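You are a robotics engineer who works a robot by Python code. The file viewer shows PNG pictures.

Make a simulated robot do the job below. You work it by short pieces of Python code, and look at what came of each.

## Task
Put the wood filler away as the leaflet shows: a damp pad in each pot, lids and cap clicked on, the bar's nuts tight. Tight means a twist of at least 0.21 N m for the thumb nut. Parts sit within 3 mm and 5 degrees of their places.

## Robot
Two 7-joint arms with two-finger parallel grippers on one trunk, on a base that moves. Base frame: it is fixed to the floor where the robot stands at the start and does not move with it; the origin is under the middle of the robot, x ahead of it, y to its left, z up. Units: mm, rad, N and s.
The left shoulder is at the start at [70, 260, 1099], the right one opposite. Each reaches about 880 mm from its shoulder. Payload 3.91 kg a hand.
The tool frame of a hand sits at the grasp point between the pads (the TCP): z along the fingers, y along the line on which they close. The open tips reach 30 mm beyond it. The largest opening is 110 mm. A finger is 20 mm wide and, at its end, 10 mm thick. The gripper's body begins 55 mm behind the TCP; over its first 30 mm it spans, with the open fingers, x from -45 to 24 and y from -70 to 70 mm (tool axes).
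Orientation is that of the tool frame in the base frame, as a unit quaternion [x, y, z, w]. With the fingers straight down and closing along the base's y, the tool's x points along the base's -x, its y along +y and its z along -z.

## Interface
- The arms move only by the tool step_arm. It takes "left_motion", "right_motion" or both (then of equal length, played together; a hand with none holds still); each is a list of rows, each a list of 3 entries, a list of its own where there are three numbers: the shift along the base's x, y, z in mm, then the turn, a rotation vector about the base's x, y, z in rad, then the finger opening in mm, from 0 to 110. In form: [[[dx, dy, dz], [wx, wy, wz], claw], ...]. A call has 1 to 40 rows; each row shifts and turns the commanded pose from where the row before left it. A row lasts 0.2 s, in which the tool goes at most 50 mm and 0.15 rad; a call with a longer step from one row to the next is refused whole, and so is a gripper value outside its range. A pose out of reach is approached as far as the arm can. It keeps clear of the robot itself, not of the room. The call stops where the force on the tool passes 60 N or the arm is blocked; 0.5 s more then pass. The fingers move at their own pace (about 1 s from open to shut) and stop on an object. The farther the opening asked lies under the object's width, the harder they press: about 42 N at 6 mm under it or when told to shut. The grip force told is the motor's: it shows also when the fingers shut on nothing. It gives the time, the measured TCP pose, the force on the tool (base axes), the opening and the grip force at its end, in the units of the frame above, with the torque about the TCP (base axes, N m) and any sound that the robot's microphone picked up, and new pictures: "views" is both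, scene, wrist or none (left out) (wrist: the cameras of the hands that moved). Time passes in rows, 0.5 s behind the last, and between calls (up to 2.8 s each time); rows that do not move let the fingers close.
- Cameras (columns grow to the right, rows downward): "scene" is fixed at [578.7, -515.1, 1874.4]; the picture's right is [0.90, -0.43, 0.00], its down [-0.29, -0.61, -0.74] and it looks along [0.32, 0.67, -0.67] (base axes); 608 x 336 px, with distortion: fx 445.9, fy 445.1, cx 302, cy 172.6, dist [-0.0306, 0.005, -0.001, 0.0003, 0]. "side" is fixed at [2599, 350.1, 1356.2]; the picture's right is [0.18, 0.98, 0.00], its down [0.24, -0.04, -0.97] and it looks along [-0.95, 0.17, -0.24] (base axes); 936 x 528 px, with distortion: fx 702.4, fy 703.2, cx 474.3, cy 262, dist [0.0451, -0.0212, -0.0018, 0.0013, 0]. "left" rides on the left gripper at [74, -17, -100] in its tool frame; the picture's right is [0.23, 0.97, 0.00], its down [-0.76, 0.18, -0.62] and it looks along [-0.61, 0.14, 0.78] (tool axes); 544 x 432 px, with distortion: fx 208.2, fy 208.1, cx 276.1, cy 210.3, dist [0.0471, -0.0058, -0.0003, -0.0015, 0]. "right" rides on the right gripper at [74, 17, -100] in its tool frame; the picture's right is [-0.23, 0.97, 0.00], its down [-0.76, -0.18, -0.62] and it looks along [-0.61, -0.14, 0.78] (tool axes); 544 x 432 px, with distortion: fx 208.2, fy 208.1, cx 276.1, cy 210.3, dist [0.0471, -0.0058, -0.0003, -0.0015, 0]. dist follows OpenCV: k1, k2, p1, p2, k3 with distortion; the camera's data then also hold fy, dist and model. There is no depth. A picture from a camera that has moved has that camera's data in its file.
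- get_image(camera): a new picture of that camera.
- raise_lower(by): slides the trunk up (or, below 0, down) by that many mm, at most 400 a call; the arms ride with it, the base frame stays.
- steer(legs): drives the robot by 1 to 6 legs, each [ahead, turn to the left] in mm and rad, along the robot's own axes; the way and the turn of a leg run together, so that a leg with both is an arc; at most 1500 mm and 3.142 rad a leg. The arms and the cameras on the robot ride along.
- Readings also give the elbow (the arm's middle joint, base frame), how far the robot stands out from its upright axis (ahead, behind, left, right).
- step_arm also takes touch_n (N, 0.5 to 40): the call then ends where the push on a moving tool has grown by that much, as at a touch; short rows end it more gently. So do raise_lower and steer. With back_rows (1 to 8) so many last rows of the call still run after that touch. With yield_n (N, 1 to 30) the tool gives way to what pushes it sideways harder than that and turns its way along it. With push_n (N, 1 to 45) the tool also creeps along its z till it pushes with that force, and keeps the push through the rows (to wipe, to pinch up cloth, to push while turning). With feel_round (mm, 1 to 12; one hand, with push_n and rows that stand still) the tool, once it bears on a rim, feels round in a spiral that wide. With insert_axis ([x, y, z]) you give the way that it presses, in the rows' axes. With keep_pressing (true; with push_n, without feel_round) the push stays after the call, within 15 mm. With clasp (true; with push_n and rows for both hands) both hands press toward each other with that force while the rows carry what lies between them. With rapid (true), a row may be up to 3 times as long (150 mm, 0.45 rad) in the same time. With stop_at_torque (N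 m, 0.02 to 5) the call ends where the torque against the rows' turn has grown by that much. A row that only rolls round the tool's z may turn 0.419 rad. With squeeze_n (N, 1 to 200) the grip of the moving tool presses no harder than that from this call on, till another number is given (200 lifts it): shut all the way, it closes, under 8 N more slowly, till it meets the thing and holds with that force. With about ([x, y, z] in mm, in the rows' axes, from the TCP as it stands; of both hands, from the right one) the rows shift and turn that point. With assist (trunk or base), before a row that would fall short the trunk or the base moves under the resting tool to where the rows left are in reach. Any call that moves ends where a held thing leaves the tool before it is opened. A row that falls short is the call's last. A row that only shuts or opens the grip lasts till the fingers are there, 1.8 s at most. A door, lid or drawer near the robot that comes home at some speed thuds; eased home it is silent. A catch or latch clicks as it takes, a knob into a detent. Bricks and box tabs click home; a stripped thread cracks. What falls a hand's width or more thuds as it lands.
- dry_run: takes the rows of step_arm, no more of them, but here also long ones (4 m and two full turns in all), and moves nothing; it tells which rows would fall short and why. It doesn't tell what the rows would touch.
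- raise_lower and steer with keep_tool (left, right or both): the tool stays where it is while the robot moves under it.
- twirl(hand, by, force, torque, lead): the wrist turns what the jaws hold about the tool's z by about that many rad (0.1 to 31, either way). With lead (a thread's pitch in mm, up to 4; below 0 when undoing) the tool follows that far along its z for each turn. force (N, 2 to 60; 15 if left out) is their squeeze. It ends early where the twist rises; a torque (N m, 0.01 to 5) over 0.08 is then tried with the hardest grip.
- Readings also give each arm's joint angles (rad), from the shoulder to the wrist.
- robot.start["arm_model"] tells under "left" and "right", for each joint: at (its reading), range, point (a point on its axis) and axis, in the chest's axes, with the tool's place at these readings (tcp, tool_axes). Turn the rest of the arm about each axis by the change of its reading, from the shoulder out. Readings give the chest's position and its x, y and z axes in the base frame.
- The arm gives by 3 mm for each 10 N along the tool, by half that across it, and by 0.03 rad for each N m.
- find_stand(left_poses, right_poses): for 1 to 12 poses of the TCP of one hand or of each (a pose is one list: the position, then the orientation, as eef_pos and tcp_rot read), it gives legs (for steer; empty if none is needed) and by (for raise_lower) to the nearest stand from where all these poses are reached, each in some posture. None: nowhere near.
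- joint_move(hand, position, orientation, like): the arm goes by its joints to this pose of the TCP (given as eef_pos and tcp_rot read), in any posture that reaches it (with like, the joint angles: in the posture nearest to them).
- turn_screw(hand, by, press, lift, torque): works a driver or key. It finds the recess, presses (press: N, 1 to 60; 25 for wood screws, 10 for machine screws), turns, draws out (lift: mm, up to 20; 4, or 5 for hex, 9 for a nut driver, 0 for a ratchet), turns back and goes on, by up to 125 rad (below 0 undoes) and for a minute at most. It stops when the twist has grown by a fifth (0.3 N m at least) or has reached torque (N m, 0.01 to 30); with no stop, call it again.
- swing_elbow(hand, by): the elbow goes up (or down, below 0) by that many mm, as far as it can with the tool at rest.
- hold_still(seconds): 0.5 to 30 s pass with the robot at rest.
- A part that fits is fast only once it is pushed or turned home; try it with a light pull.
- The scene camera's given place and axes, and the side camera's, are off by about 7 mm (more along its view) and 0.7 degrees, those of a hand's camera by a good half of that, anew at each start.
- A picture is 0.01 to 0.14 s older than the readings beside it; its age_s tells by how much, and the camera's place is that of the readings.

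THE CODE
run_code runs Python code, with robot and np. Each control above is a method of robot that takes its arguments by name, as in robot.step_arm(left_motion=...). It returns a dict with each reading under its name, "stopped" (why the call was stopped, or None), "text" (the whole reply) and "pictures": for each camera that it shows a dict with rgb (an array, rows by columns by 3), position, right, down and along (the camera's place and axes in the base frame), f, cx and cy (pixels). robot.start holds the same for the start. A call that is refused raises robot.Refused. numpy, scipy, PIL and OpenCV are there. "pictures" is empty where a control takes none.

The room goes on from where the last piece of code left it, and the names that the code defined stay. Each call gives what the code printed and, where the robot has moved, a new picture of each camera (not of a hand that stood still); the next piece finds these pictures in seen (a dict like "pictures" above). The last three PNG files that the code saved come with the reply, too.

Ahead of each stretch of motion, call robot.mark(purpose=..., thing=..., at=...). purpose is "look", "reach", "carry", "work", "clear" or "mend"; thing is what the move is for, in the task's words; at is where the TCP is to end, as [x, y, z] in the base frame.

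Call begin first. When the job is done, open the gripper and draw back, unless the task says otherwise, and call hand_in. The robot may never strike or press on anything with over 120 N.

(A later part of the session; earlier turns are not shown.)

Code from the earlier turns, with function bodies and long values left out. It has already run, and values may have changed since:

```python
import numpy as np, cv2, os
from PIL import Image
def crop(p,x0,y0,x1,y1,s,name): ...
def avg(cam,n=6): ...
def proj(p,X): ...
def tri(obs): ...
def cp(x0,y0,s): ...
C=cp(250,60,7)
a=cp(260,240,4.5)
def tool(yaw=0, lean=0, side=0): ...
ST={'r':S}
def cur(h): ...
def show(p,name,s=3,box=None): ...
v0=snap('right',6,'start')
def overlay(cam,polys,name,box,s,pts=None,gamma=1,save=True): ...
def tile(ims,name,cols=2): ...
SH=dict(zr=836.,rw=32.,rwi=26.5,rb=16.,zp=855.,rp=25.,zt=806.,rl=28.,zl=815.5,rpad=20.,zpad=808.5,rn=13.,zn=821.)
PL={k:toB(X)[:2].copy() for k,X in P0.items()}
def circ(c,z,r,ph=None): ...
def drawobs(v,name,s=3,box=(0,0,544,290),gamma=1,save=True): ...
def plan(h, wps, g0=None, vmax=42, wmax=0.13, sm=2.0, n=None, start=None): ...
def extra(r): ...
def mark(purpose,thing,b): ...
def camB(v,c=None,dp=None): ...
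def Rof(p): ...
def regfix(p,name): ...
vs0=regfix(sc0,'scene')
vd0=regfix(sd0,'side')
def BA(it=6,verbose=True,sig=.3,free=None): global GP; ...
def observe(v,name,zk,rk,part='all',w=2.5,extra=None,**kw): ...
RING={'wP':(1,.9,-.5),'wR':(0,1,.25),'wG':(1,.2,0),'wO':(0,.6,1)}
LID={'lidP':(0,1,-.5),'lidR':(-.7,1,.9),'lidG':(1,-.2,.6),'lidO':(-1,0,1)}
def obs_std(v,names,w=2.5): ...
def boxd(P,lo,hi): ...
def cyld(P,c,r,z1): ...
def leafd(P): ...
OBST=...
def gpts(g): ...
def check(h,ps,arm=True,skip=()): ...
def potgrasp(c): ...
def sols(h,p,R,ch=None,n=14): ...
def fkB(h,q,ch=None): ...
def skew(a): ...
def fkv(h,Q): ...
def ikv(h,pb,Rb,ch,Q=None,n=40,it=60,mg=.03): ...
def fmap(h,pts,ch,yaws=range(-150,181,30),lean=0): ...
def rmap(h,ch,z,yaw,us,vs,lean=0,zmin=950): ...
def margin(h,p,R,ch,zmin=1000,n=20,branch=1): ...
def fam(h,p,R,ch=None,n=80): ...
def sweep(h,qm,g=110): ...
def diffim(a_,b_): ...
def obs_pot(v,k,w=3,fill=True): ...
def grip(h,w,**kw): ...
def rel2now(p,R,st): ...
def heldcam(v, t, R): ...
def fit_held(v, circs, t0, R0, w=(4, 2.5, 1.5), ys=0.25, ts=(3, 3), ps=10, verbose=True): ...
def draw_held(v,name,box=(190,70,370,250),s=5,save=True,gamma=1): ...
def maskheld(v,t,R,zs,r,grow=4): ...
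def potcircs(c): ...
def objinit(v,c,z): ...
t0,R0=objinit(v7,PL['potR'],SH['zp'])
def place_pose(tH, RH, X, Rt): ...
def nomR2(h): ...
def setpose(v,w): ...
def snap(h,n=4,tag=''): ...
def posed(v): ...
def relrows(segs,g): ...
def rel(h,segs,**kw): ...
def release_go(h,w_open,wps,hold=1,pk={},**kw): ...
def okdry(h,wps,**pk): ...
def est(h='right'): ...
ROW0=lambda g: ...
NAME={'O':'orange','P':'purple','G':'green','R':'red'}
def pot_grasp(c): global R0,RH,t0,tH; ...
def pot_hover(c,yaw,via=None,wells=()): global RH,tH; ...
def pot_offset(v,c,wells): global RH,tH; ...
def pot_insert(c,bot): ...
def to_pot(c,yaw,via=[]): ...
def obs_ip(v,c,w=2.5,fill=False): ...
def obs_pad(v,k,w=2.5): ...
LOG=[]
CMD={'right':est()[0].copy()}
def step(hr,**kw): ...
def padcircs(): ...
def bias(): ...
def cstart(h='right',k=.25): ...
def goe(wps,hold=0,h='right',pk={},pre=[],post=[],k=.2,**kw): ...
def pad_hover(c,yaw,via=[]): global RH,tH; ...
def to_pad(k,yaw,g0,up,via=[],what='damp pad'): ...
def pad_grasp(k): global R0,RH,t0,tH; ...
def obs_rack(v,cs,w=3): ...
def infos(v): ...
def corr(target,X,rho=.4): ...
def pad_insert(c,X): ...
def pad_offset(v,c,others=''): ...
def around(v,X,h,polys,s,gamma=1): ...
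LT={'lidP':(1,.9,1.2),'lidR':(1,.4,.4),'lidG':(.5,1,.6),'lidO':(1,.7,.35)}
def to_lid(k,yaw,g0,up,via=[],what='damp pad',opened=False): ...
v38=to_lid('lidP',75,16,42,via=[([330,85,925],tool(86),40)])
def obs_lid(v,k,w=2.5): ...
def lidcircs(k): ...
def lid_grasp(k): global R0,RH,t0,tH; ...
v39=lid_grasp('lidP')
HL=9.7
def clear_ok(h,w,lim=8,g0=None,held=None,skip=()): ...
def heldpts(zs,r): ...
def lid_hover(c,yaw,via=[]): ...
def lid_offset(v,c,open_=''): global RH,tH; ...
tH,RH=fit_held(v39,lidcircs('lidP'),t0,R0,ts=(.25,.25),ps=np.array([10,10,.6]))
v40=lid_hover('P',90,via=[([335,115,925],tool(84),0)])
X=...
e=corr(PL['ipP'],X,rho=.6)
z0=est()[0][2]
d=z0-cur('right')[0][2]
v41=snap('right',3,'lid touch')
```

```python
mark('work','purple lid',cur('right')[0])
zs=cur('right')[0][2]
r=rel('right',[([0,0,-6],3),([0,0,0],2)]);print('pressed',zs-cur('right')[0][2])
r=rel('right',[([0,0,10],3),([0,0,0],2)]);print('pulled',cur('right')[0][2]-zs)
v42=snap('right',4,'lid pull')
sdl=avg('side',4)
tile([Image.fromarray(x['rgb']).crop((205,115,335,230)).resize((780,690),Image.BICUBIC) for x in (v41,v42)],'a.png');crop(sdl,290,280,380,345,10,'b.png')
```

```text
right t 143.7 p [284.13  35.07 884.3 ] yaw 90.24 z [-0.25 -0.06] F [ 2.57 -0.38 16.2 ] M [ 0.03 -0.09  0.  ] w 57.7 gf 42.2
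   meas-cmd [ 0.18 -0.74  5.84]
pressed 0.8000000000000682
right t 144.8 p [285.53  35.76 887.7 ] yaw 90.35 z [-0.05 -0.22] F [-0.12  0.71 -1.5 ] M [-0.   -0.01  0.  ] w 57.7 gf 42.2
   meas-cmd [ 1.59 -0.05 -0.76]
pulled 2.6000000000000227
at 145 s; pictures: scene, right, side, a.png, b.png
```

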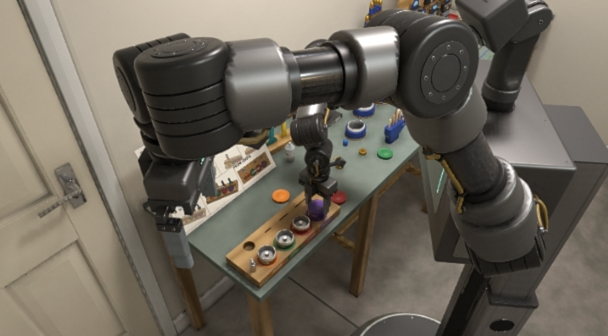

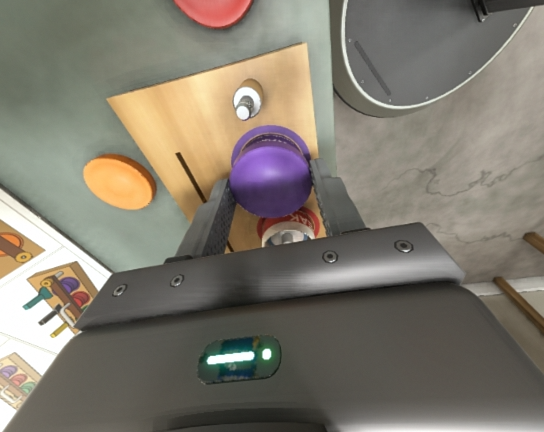

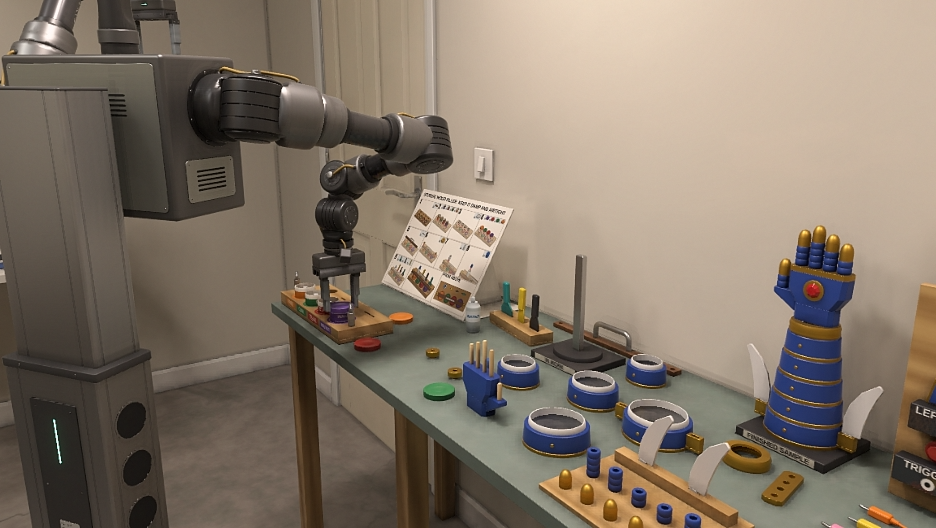

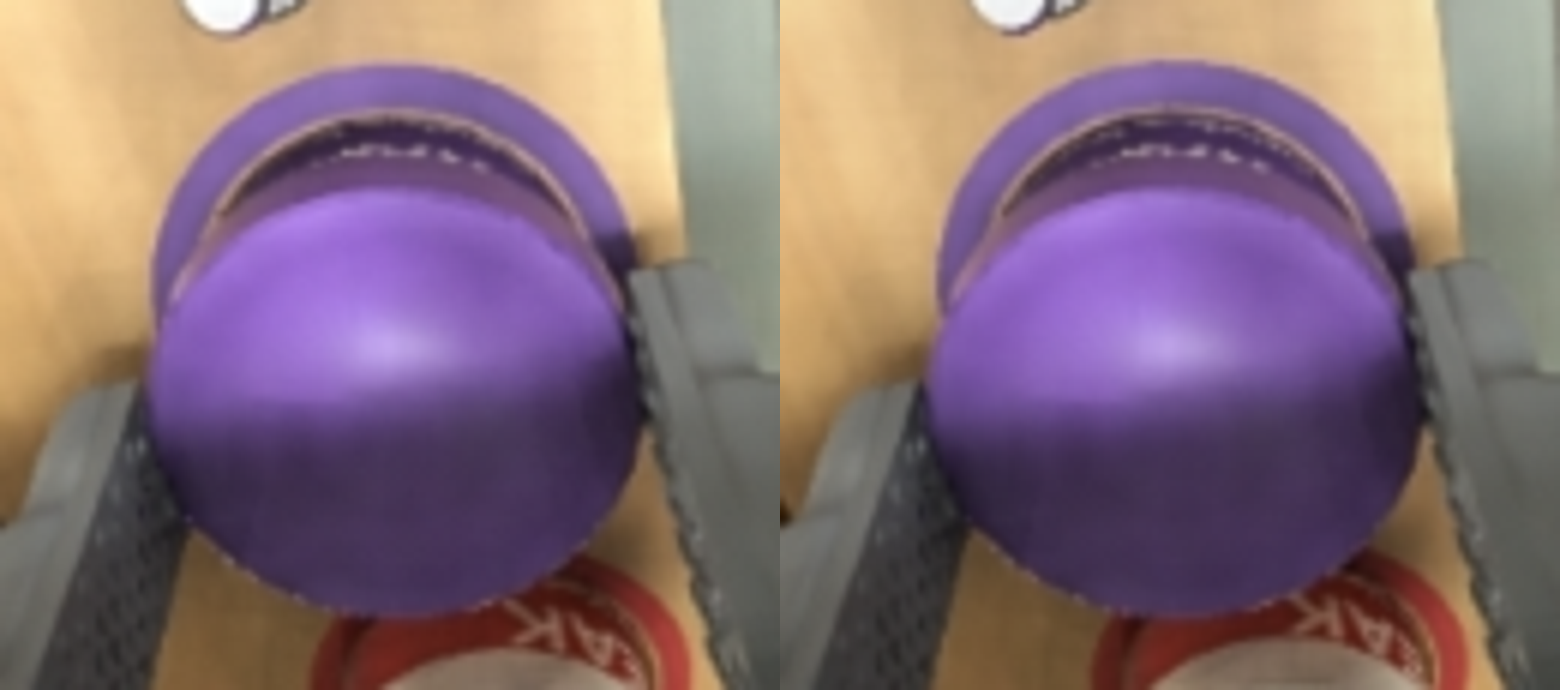

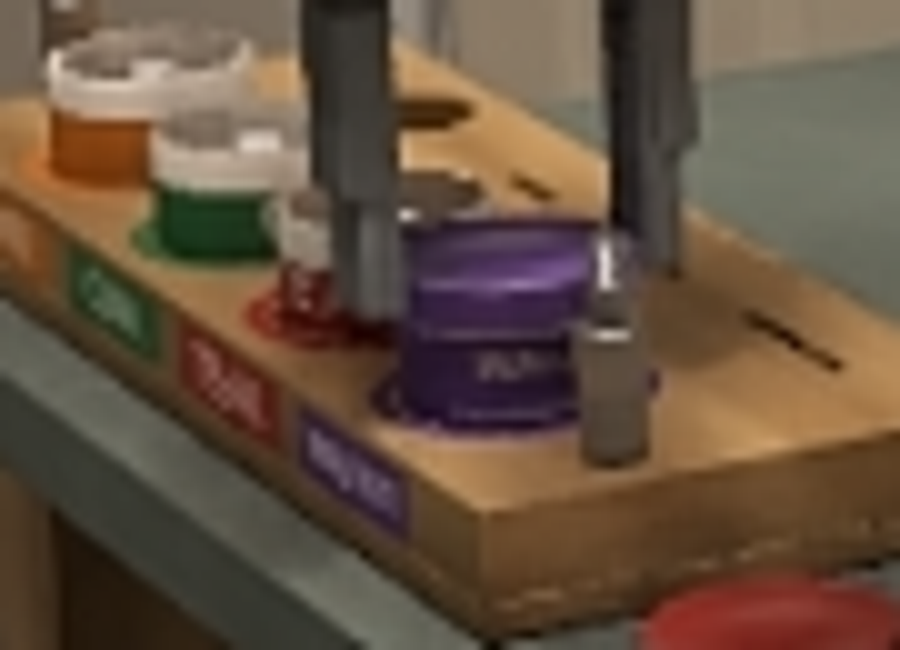

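```python
LOG[-2]=(LOG[-2][0],bias(),LOG[-2][2])
def to_lid(k,yaw,g0,up,via=[],what='lid'):
    p=cur('right')[0]
    w=[(p+[0,0,up],None,g0,22)]+via+[(np.r_[PL[k],892],tool(yaw),76,32),(np.r_[PL[k],862],tool(yaw),76,14)]
    if not clear_ok('right',w,g0=g0,skip=('pots','table')): return
    mark('clear',what,p+[0,0,up]);grip('right',g0)
    mark('reach',NAME[k[3]]+' lid',np.r_[PL[k],832]);goe(w,hold=1,k=0)
    v=snap('right',4,'hover '+k);old=PL[k].copy()
    for i in range(2):
        obs_lid(v,k,3.5 if i==0 else 2);BA(verbose=False)
    print(k,old,PL[k],v['dp'],SH['zl'],SH['zt'],infos(v))
    drawobs(v,'b.png',4,(180,70,370,240))
    v['ok']=len(infos(v))==3 and all(n>15 and s_<.55 for *_,n,s_ in infos(v))
    return v
def lid_grasp(k):
    global tH,RH,t0,R0
    R=est()[1];R=tool(np.degrees(np.arctan2(-R[1,1],-R[0,1])))
    goe([(np.r_[PL[k],838],R,72,15),(np.r_[PL[k],832.3],R,70,5)],hold=1,post=[ROW0(0)],squeeze_n=40,k=.4)
    v=snap('right',4,'held '+k);t0,R0=objinit(v,PL[k],SH['zl'])
    tH,RH=fit_held(v,lidcircs(k),t0,R0,ts=(.25,.25),ps=np.array([10,10,.6]));print('expected',t0);draw_held(v,'c.png',(205,115,335,230),6);return v
OBST['pots']=lambda P:np.min([cyld(P,PL['w'+c],30,862) for c in 'OGRP'],0)
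rel('right',[([-.8,0,-4.3],2)])
v43=to_lid('lidR',88,72,46,via=[([385,42,930],tool(88),76)],what='purple lid')
if v43 is not None and v43['ok']: v44=lid_grasp('lidR')
```

```text
right t 145.7 p [283.05  36.09 884.8 ] yaw 90.35 z [-0.18 -0.31] F [-0.09  1.03 -1.2 ] M [-0.03  0.01 -0.04] w 57.7 gf 41.7
   meas-cmd [-0.09  0.29  0.64]
clear {'studs': (30, 5)}
right t 146.4 p [282.55  36.21 884.5 ] yaw 90.35 z [0.16 0.2 ] F [-1.19  0.53 -0.9 ] M [0.   0.01 0.02] w 71.8 gf 0.0
   meas-cmd [-0.59  0.4   0.34]
right t 148.8 p [405.14  43.8  862.5 ] yaw 87.68 z [ 0.01 -0.47] F [-0.18  0.08 -0.4 ] M [ 0.01  0.03 -0.04] w 76.0 gf 0.0
   meas-cmd [1.96 0.02 1.14]
lidR [402.93  43.32] [402.95  43.34] [-0.46 -0.2   0.5  -0.16  0.01  0.  ] 809.7163823864552 799.8954165486805 [('lidR', 'zl', 62, 0.14), ('lidR', 'zl', 36, 0.45), ('lidR', 'zt', 34, 0.14)]
right t 151.1 p [402.58  41.98 831.6 ] yaw 87.68 z [0.16 0.2 ] F [-0.44 -0.24  0.2 ] M [-0.03 -0.03  0.01] w 57.3 gf 41.6
   meas-cmd [ 0.42 -1.42  0.57]
held t [ 1.01 -0.07 23.28] up [ 0.01 -0.   -1.  ] dx [0.75 0.55 0.91 0.13 0.26] +- [0.12 0.08 0.29 0.26 0.31] rms 0.53
expected [ 0.26 -0.62 22.37]
at 151 s; pictures: scene, right, side, b.png, c.png
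```

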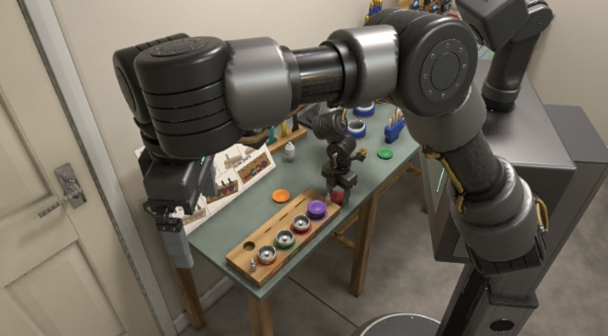

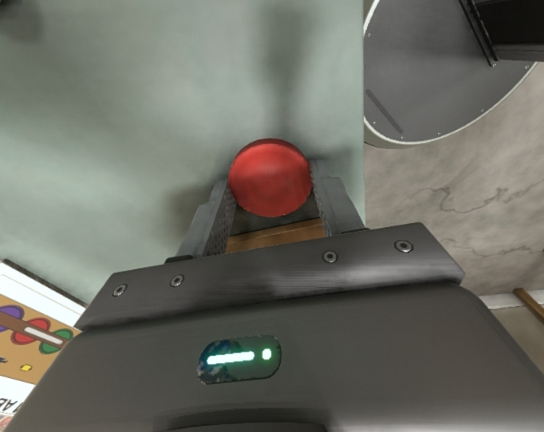

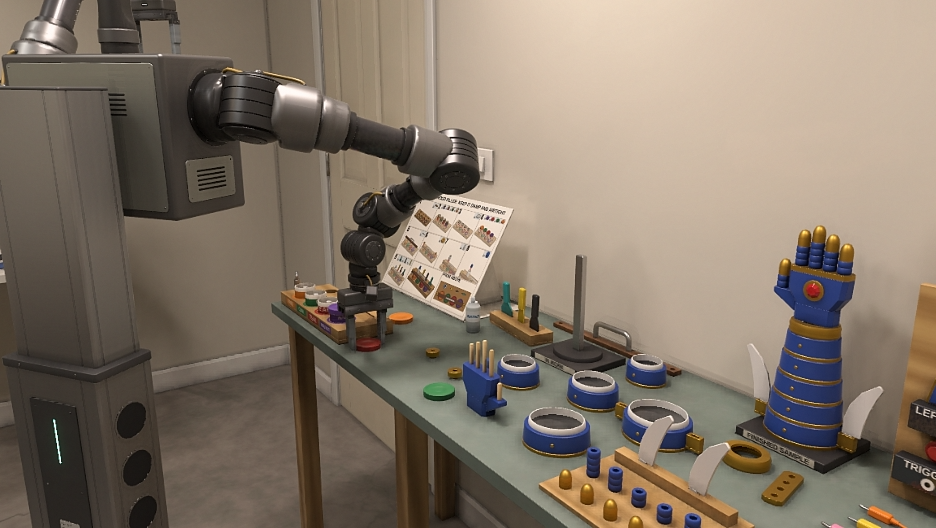

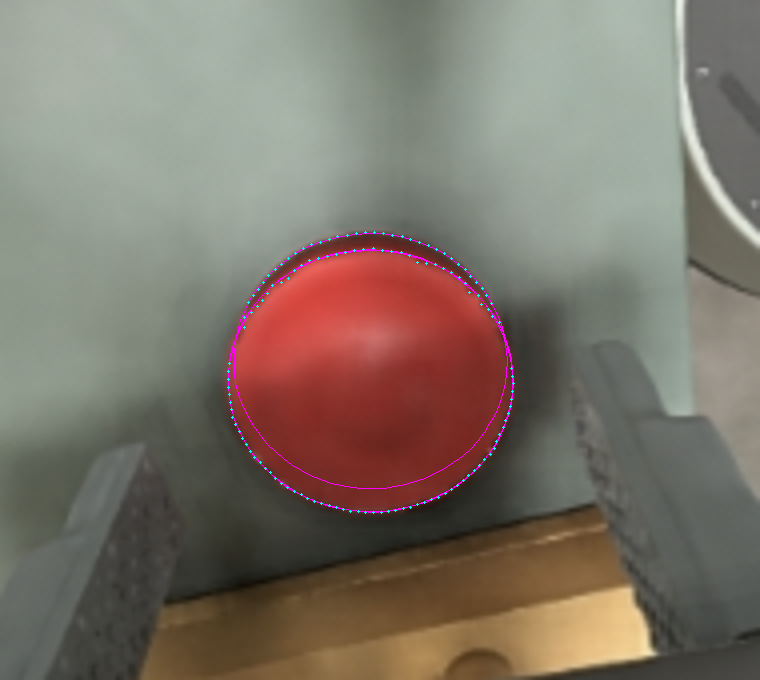

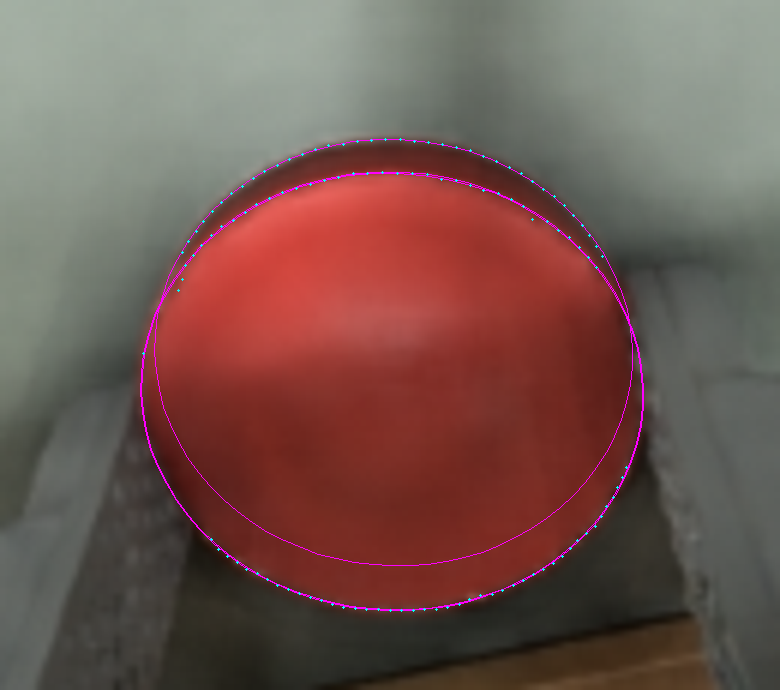

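```python
def lid_press(c,X):
    e=corr(PL['ip'+c],X,rho=.6);z0=est()[0][2];print('corr',e);tot=X[2]-861.0
    mark('work',NAME[c]+' lid',est()[0]-[0,0,tot])
    r=rel('right',[([e[0],e[1],-3],2),([0,0,-(tot+4)],12)],touch_n=11);d=z0-cur('right')[0][2];print('down',d,'lid top',X[2]-d)
    va=snap('right',3,'lid on '+c)
    if 'snap' not in r['text'] and 'click' not in r['text']: show(va,'b.png',7,(205,115,335,230));return False
    zs=cur('right')[0][2];r=rel('right',[([0,0,4.5],2),([0,0,0],3)]);print('pulled',cur('right')[0][2]-zs)
    vb=snap('right',3,'lid pull '+c)
    tile([Image.fromarray(x['rgb']).crop((205,115,335,230)).resize((780,690),Image.BICUBIC) for x in (va,vb)],'b.png')
    return True
v45=lid_hover('R',90,via=[([392,43,936],tool(88),0,30),([290,37,936],tool(90),0)])
if v45 is not None:
    X=lid_offset(v45,'R')
    if np.linalg.norm(X[:2]-PL['ipR'])<2.5 and all(s_<.3 for *_,s_ in infos(v45)): okl=lid_press('R',X)
```

```text
clear {'studs': (13, 5)}
right t 154.4 p [207.53  34.14 899.4 ] yaw 90.13 z [0.25 0.06] F [ 0.04  0.09 -0.6 ] M [-0.02  0.01  0.  ] w 57.2 gf 41.7
   meas-cmd [-0.02 -2.19  2.55]
held t [ 0.92 -0.08 23.57] up [ 0. -0. -1.] dx [-0.09 -0.01  0.29 -0.07 -0.17] +- [0.18 0.09 0.34 0.26 0.32] rms 0.64
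lid [208.26  34.89 876.5 ] up [0.16 0.06] pot [209.05  35.73] [-0.33 -0.22  0.01 -0.08  0.12 -0.  ] [('wR', 'zr', 54, 0.08)]
corr [0.58 0.49]
right t 157.6 p [207.22  34.93 884.7 ] yaw 90.13 z [ 0.34 -0.07] F [-0.29 -0.42  2.1 ] M [-0.   -0.01  0.01] w 57.2 gf 42.0
  >> stopped in row 14 (right hand): the force on the tool changed by as much as was asked; the commanded pose now lies on the row's line, as far along as the tool got ['heard: snap', "stopped in row 14 (right hand): the force on the tool changed by as much as was asked; the commanded pose now lies on the row's line, as far along as the tool got"]
   meas-cmd [-0.91 -1.88  0.74]
down 15.073676321202242 lid top 861.4264347786859
right t 158.7 p [208.34  35.97 886.6 ] yaw 90.13 z [0.25 0.06] F [ 0.4   0.15 -1.6 ] M [-0.02 -0.    0.01] w 57.2 gf 42.1
   meas-cmd [ 0.21 -0.85 -1.86]
pulled 1.8999999999999773
at 159 s; pictures: scene, right, side, a.png, b.png
```

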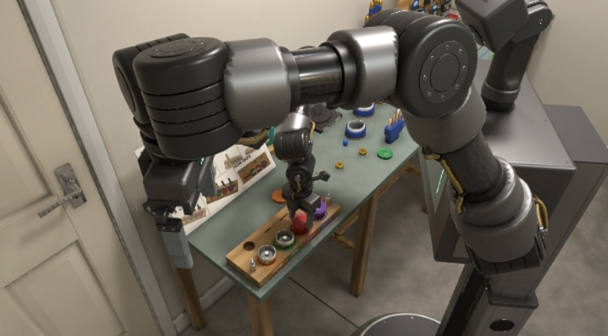

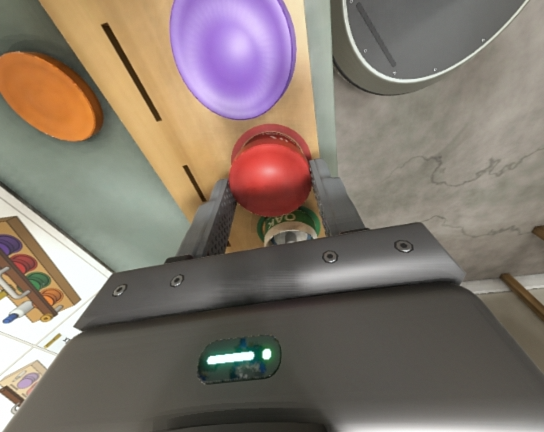

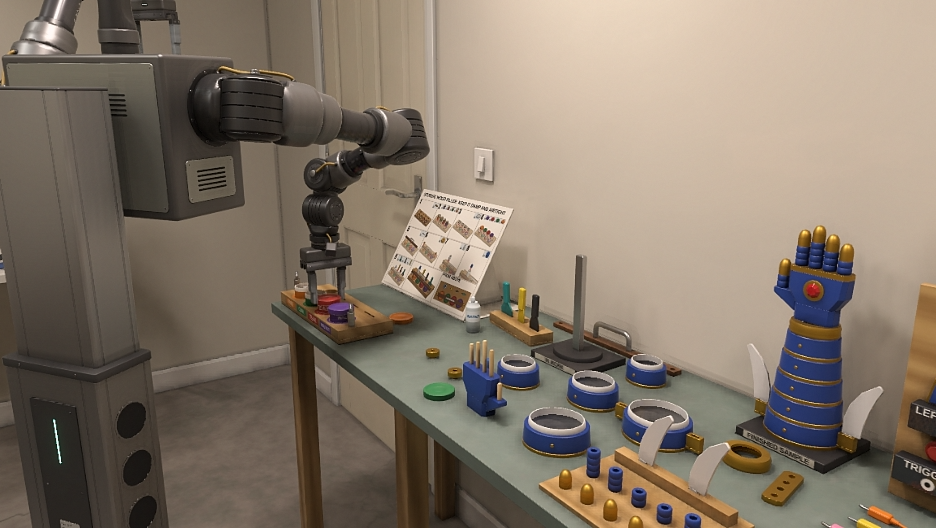

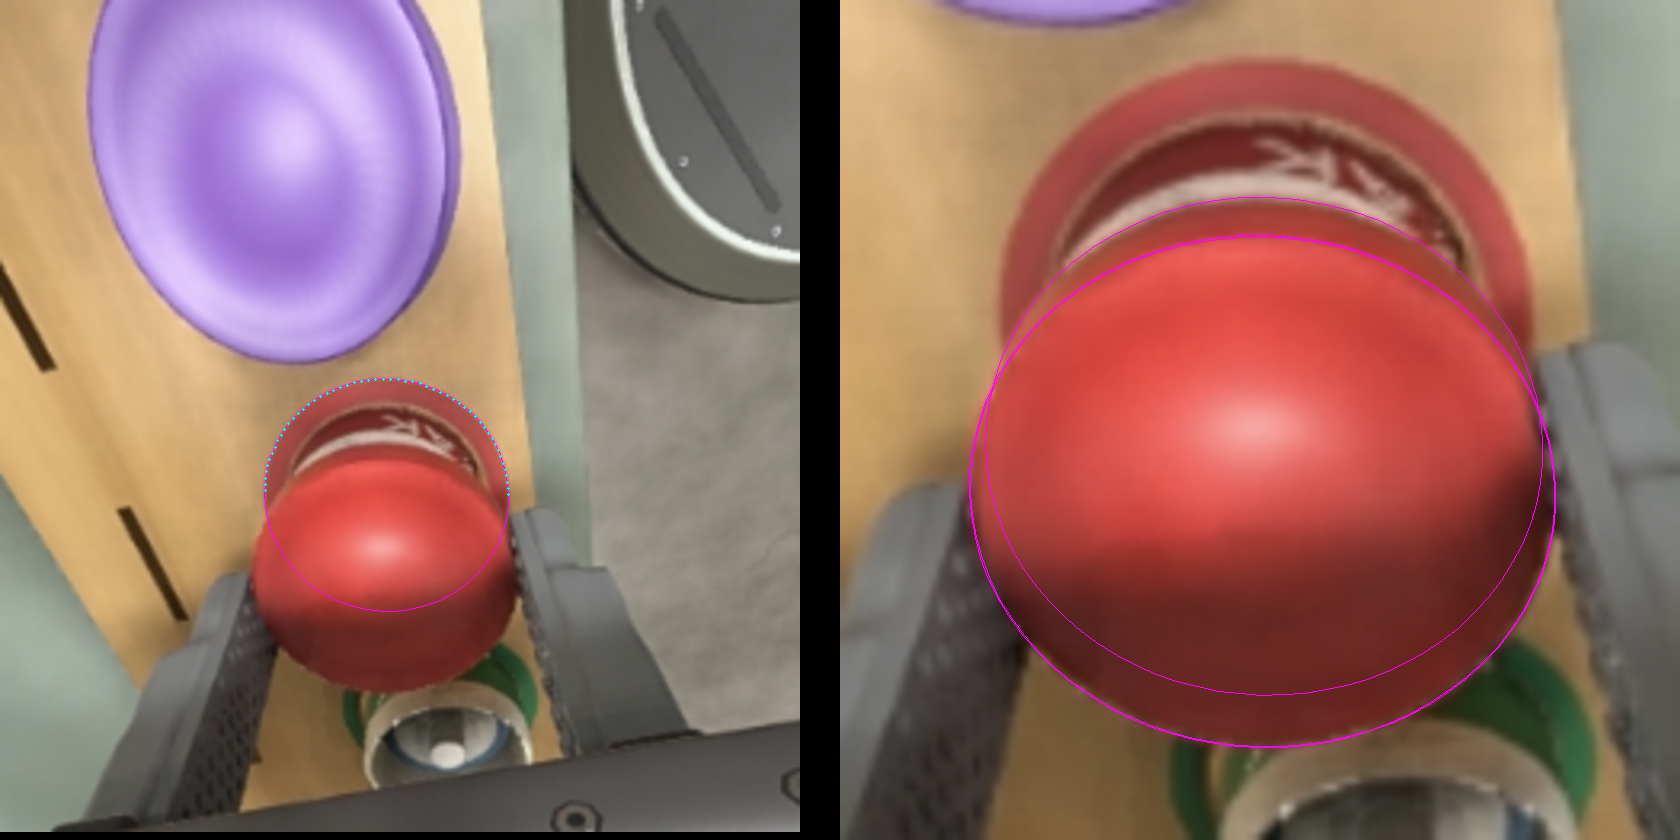

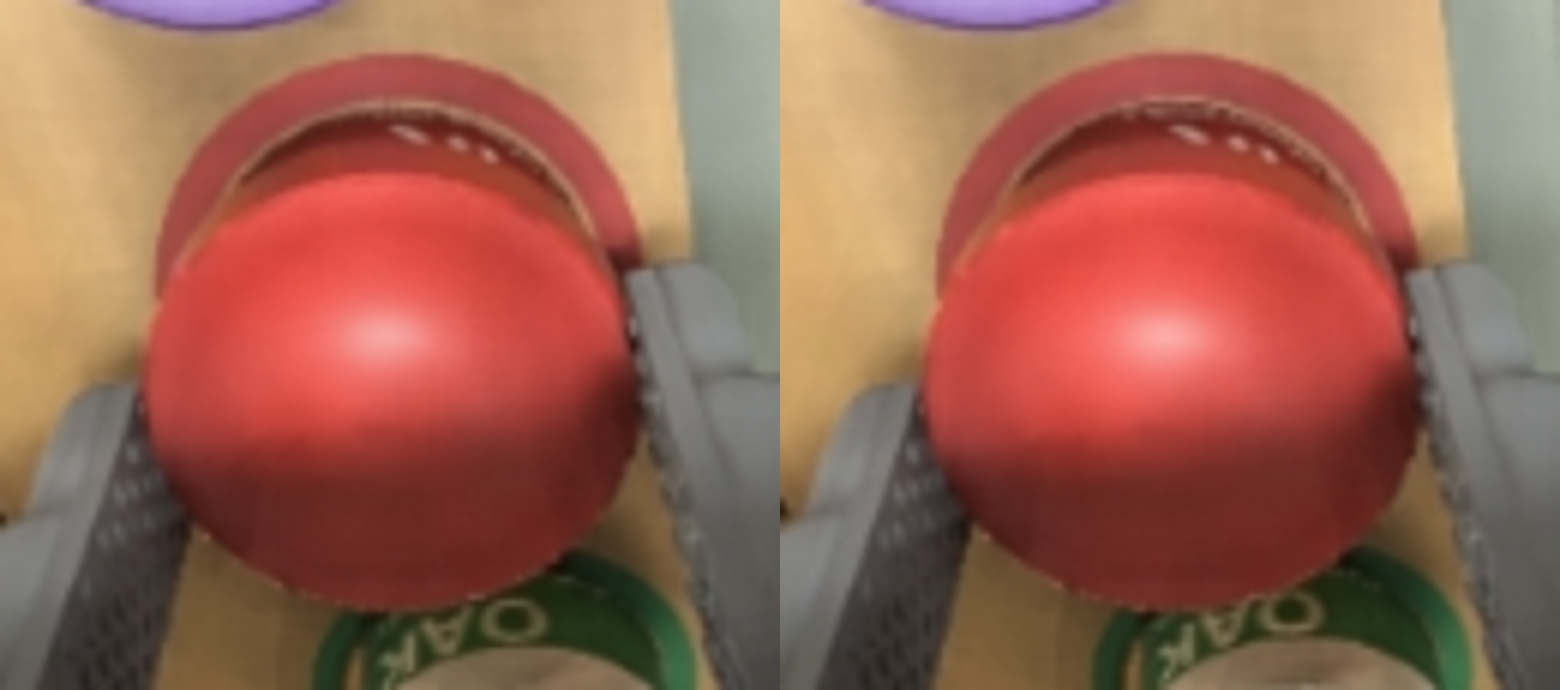

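```python
rel('right',[([0,0,-4.2],2)])
v46=to_lid('lidO',80,72,30,via=[([250,120,912],tool(84),76)],what='red lid')
if v46 is not None and v46['ok']:
    v47=lid_grasp('lidO')
    v48=lid_hover('O',90,via=[([200,135,918],tool(85),0)])
    if v48 is not None: X=lid_offset(v48,'O',open_='G')
```

```text
right t 159.4 p [207.52  34.37 884.5 ] yaw 90.13 z [0.16 0.2 ] F [ 0.2  -0.53  1.  ] M [ 0.04 -0.03 -0.04] w 57.2 gf 42.0
   meas-cmd [-0.61 -2.45  0.24]
clear {}
right t 160.2 p [208.61  36.07 882.2 ] yaw 90.13 z [0.16 0.2 ] F [ 0.21  0.23 -0.1 ] M [ 0.01  0.01 -0.01] w 72.2 gf 0.1
   meas-cmd [ 0.47 -0.74 -2.06]
right t 163.0 p [285.75 190.66 859.3 ] yaw 79.89 z [-0.07 -0.22] F [-0.41  0.07 -0.3 ] M [-0.03 -0.01  0.  ] w 75.4 gf 0.0
   meas-cmd [ 1.28 -0.26 -2.4 ]
lidO [284.64 190.07] [284.64 190.13] [-0.13 -0.47  0.66 -0.11 -0.11  0.  ] 809.6720214854225 799.8111134659448 [('lidO', 'zl', 63, 0.13), ('lidO', 'zl', 36, 0.25), ('lidO', 'zt', 35, 0.12)]
right t 165.4 p [284.35 189.97 831.1 ] yaw 79.89 z [ 0.33 -0.1 ] F [ 0.68 -0.19 -0.4 ] M [-0.01  0.   -0.03] w 57.8 gf 41.9
   meas-cmd [-0.   -1.   -1.73]
held t [ 0.03 -0.1  21.58] up [ 0.01 -0.   -1.  ] dx [-0.37 -0.31 -0.44  0.    0.35] +- [0.13 0.07 0.29 0.21 0.32] rms 0.33
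expected [ 0.41  0.21 22.02]
clear {'studs': (19, 15)}
right t 168.8 p [ 59.87  34.65 895.9 ] yaw 90.13 z [ 0.34 -0.07] F [ 0.32 -0.25 -0.4 ] M [ 0.04 -0.02  0.04] w 57.8 gf 41.4
   meas-cmd [ 1.32 -0.78 -0.25]
held t [ 0.04 -0.12 21.71] up [ 0.01  0.   -1.  ] dx [ 0.01 -0.02  0.13  0.07 -0.15] +- [0.15 0.09 0.28 0.26 0.28] rms 0.43
lid [ 59.45  34.75 873.95] up [0.53 0.02] pot [58.89 34.69] [ 0.3  -0.35 -0.58  0.19  0.6  -0.14] [('wG', 'zr', 39, 0.1), ('wB', 'zr', 37, 0.1), ('ipG', 'zpi', 97, 0.24)]
at 169 s; pictures: scene, right, side, b.png, c.png, a.png
```

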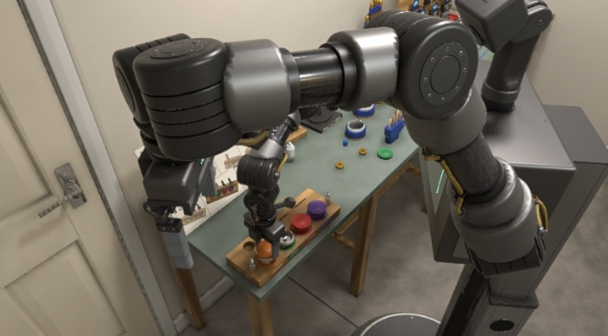

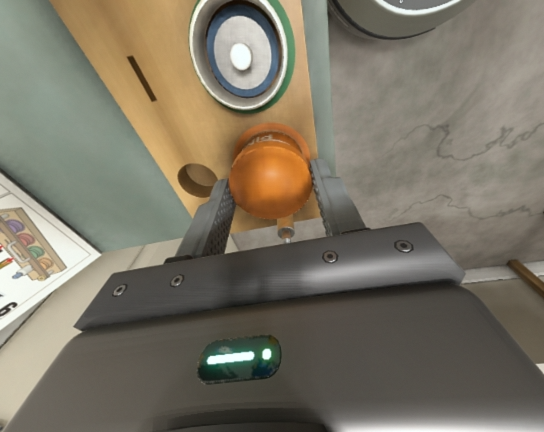

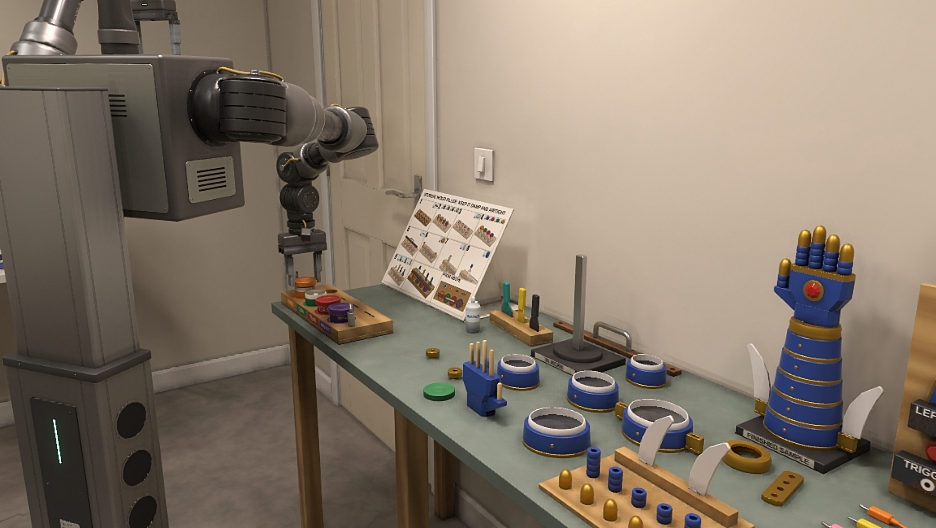

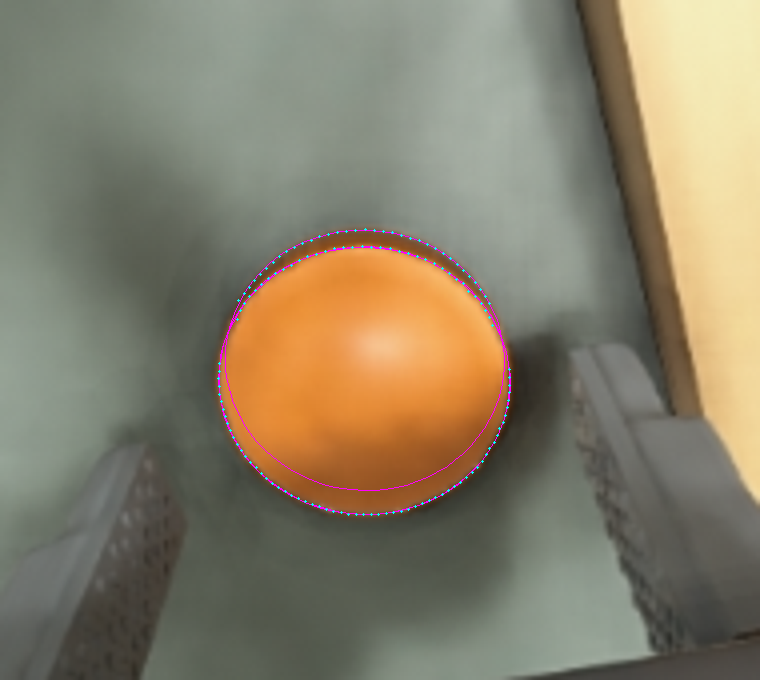

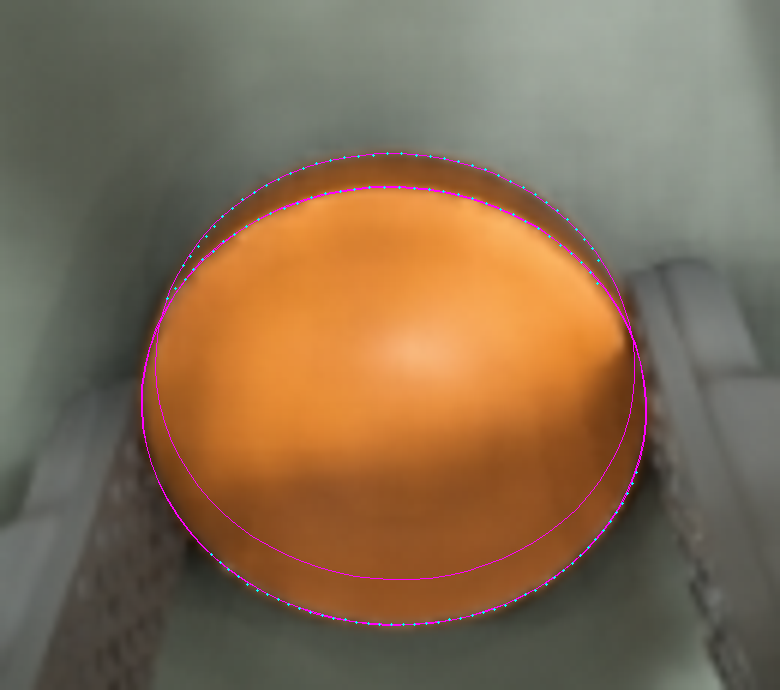

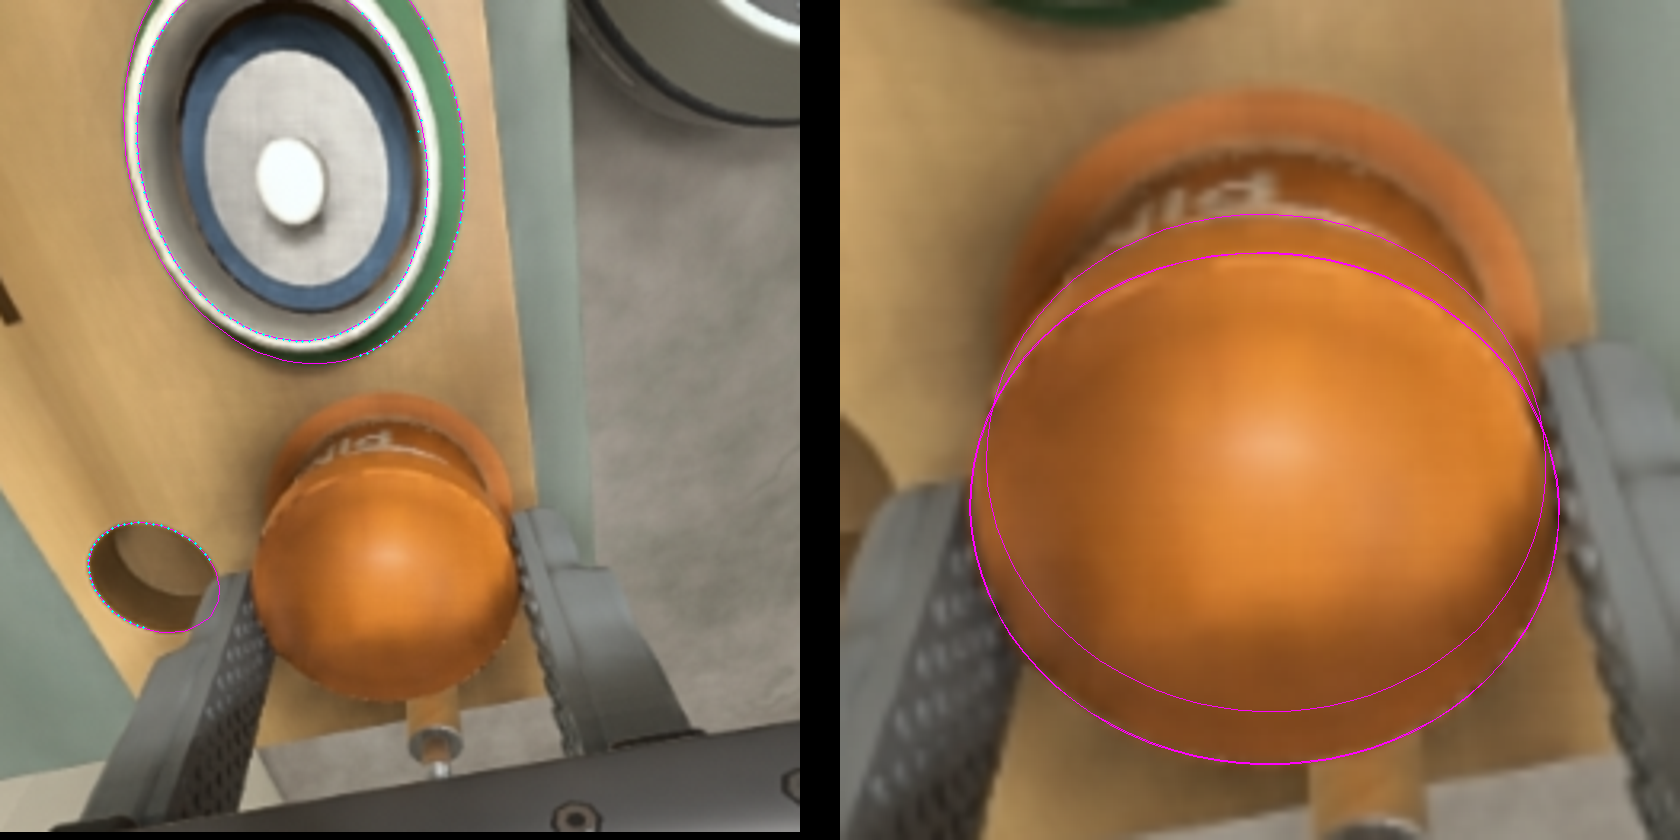

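```python
okl=lid_press('O',X)
# the blue hand model: peg tips seen by the side camera and the first hand view
f=cp(0,0,3)
pegs=[(a(952,466),f(181,535)),(a(981,459),f(127,549)),(a(1012,452),f(65,560)),(a(1043,494),f(55,552))]
for u_,v_ in pegs: print(tri([(camB(vd0),u_),(camB(v0),v_)]))
print('palm',tri([(camB(vd0),a(912,558)),(camB(vs0),C(945,478))]),tri([(camB(vd0),a(952,545)),(camB(vs0),C(980,465))]),tri([(camB(vd0),a(952,466)),(camB(vs0),C(980,412))]),tri([(camB(vd0),a(1012,452)),(camB(vs0),C(1035,345))]))
print(PL['lidG'])
```

```text
corr [-0.39  0.04]
right t 172.1 p [ 58.08  34.56 883.6 ] yaw 90.13 z [ 0.34 -0.07] F [ 0.48 -0.65  0.8 ] M [-0.01 -0.04 -0.02] w 57.8 gf 41.9
  >> stopped in row 14 (right hand): the force on the tool changed by as much as was asked; the commanded pose now lies on the row's line, as far along as the tool got ['heard: snap', "stopped in row 14 (right hand): the force on the tool changed by as much as was asked; the commanded pose now lies on the row's line, as far along as the tool got"]
   meas-cmd [-0.08 -0.9  -0.6 ]
down 11.928053784378903 lid top 862.0250596219183
right t 173.1 p [ 59.63  34.86 885.  ] yaw 90.13 z [ 0.22 -0.05] F [-1.57  0.15 -1.1 ] M [ 0.04  0.05 -0.01] w 57.8 gf 42.2
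   meas-cmd [ 1.48 -0.61 -3.7 ]
pulled 1.3999999999999773
(array([759.44,  79.75, 911.75]), [0.6, 0.6])
(array([782.35,  78.27, 922.34]), [0.3, 0.3])
(array([806.88,  75.17, 932.98]), [1.1, 1.1])
(array([825.76,  75.04, 921.07]), [2.5, 2.5])
palm (array([741.26,  80.17, 873.38]), [8.4, 8.4]) (array([762.99,  77.88, 880.24]), [0.1, 0.1]) (array([760.42,  80.68, 913.22]), [1.2, 1.2]) (array([805.18,  78.24, 933.42]), [1.1, 1.1])
[699.78  48.29]
at 173 s; pictures: scene, right, side, b.png
```

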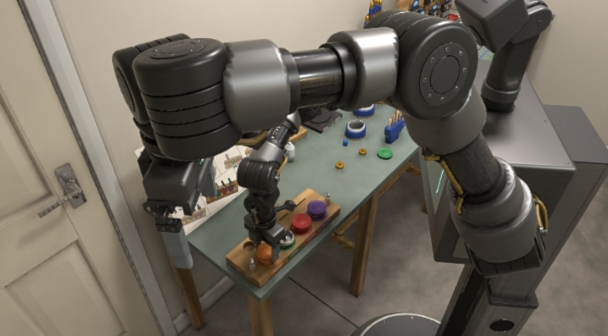

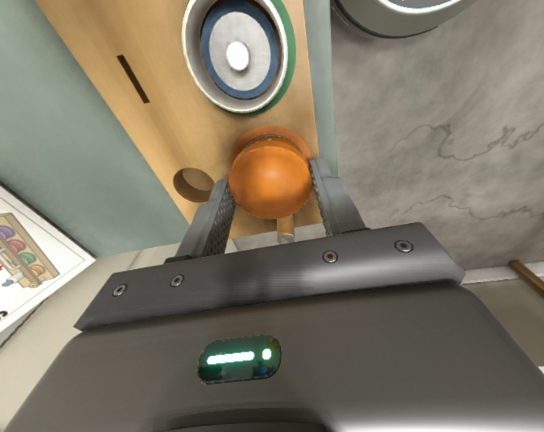

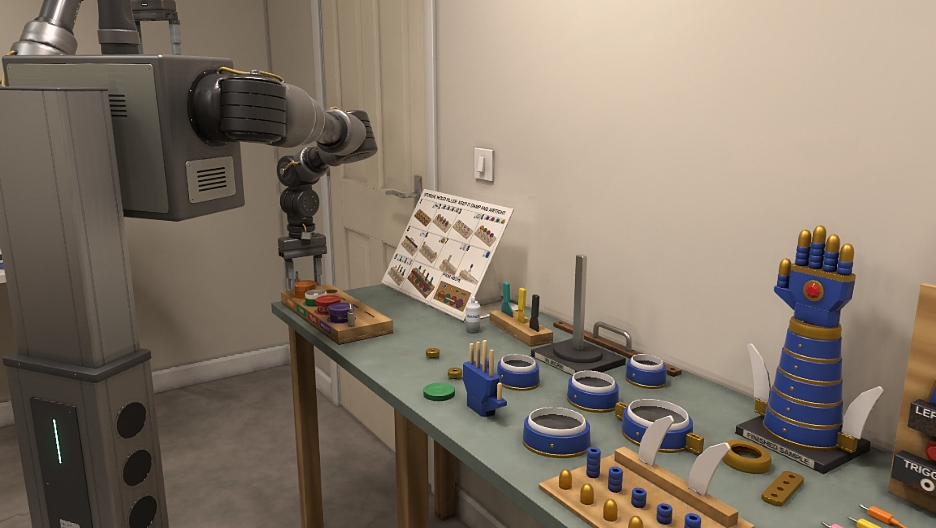

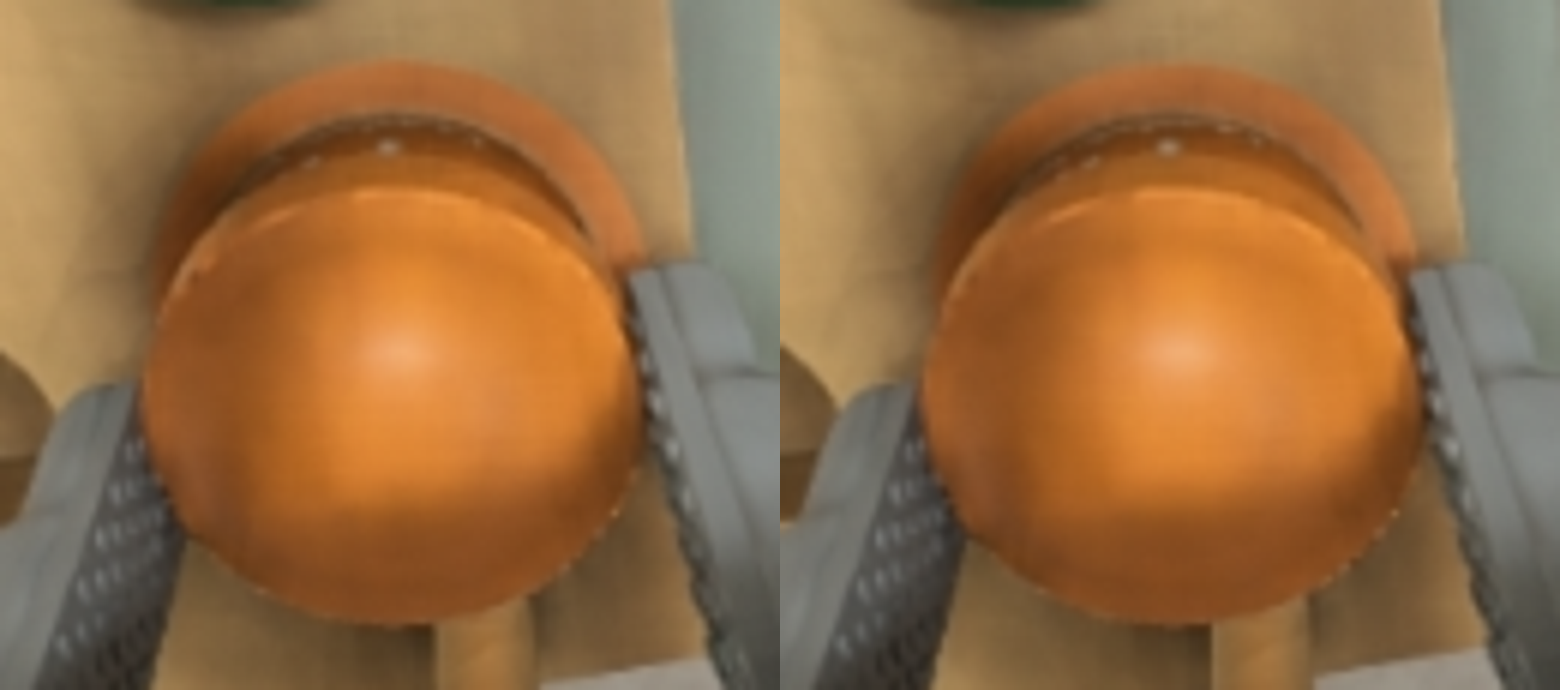

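```python
def gpts(g):
    L=[]
    for s in (1,-1):
        L+=[[x,s*(g/2+t),z] for x in(-10,10) for t in(0,10) for z in(30,20,10)]+[[x,s*(g/2+t),z] for x in(-10,10) for t in(0,16) for z in(9,-10,-30,-45)]+[[x,s*(g/2+16),z] for x in(-20,20) for z in(-42,-65)]
    L+=[[x,y,z] for x in(-24,0,24) for y in np.linspace(-58,58,9) for z in(-55,-80,-102)]+[[-45,y,z] for y in(-17,0,17) for z in(-55,-80,-102)]
    L+=[[x,y,z] for x in(62,80,98) for y in(-2,17,36) for z in(-86,-106,-128)]+[[x,12,z] for x,z in((75,-140),(55,-145))]+[[35*np.cos(a_),35*np.sin(a_),z] for a_ in np.arange(8)*np.pi/4 for z in(-115,-135,-160)]
    return np.array(L,float)
OBST['hand']=lambda P:np.min([boxd(P,[747,65,800],[860,93,882])]+[cyld(P,c,5,z) for c,z in(([760,80],914),([782,78],924),([806,77],935),([826,75],923))],0)
rel('right',[([-.5,0,-4.2],2)])
v49=to_lid('lidG',82,72,36,via=[([200,70,928],tool(90),76),([380,85,930],tool(88),76),([560,70,915],tool(84),76)],what='orange lid')
```

```text
right t 173.8 p [ 57.12  35.1  883.5 ] yaw 90.13 z [0.36 0.04] F [-0.16  0.62  2.  ] M [-0.01 -0.07  0.02] w 57.8 gf 42.2
   meas-cmd [-0.54 -0.36 -1.  ]
clear {'hand': (27, 23), 'studs': (14, 10)}
right t 174.3 p [ 57.73  35.49 881.2 ] yaw 90.13 z [0.36 0.04] F [-0.21 -0.23 -0.1 ] M [0.01 0.04 0.01] w 71.7 gf 0.0
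   meas-cmd [ 0.07  0.02 -3.3 ]
right t 179.3 p [699.72  49.48 861.6 ] yaw 81.98 z [0.03 0.11] F [-0.02  0.45  0.1 ] M [ 0.    0.   -0.01] w 76.0 gf 0.1
   meas-cmd [ 0.19  0.4  -2.13]
lidG [699.78  48.29] [699.75  48.22] [ 0.11  0.26 -0.17 -0.05 -0.11 -0.  ] 809.6695226060151 799.8119107252077 [('lidG', 'zl', 64, 0.52), ('lidG', 'zl', 36, 0.52), ('lidG', 'zt', 34, 0.11)]
at 179 s; pictures: scene, right, side, b.png
```

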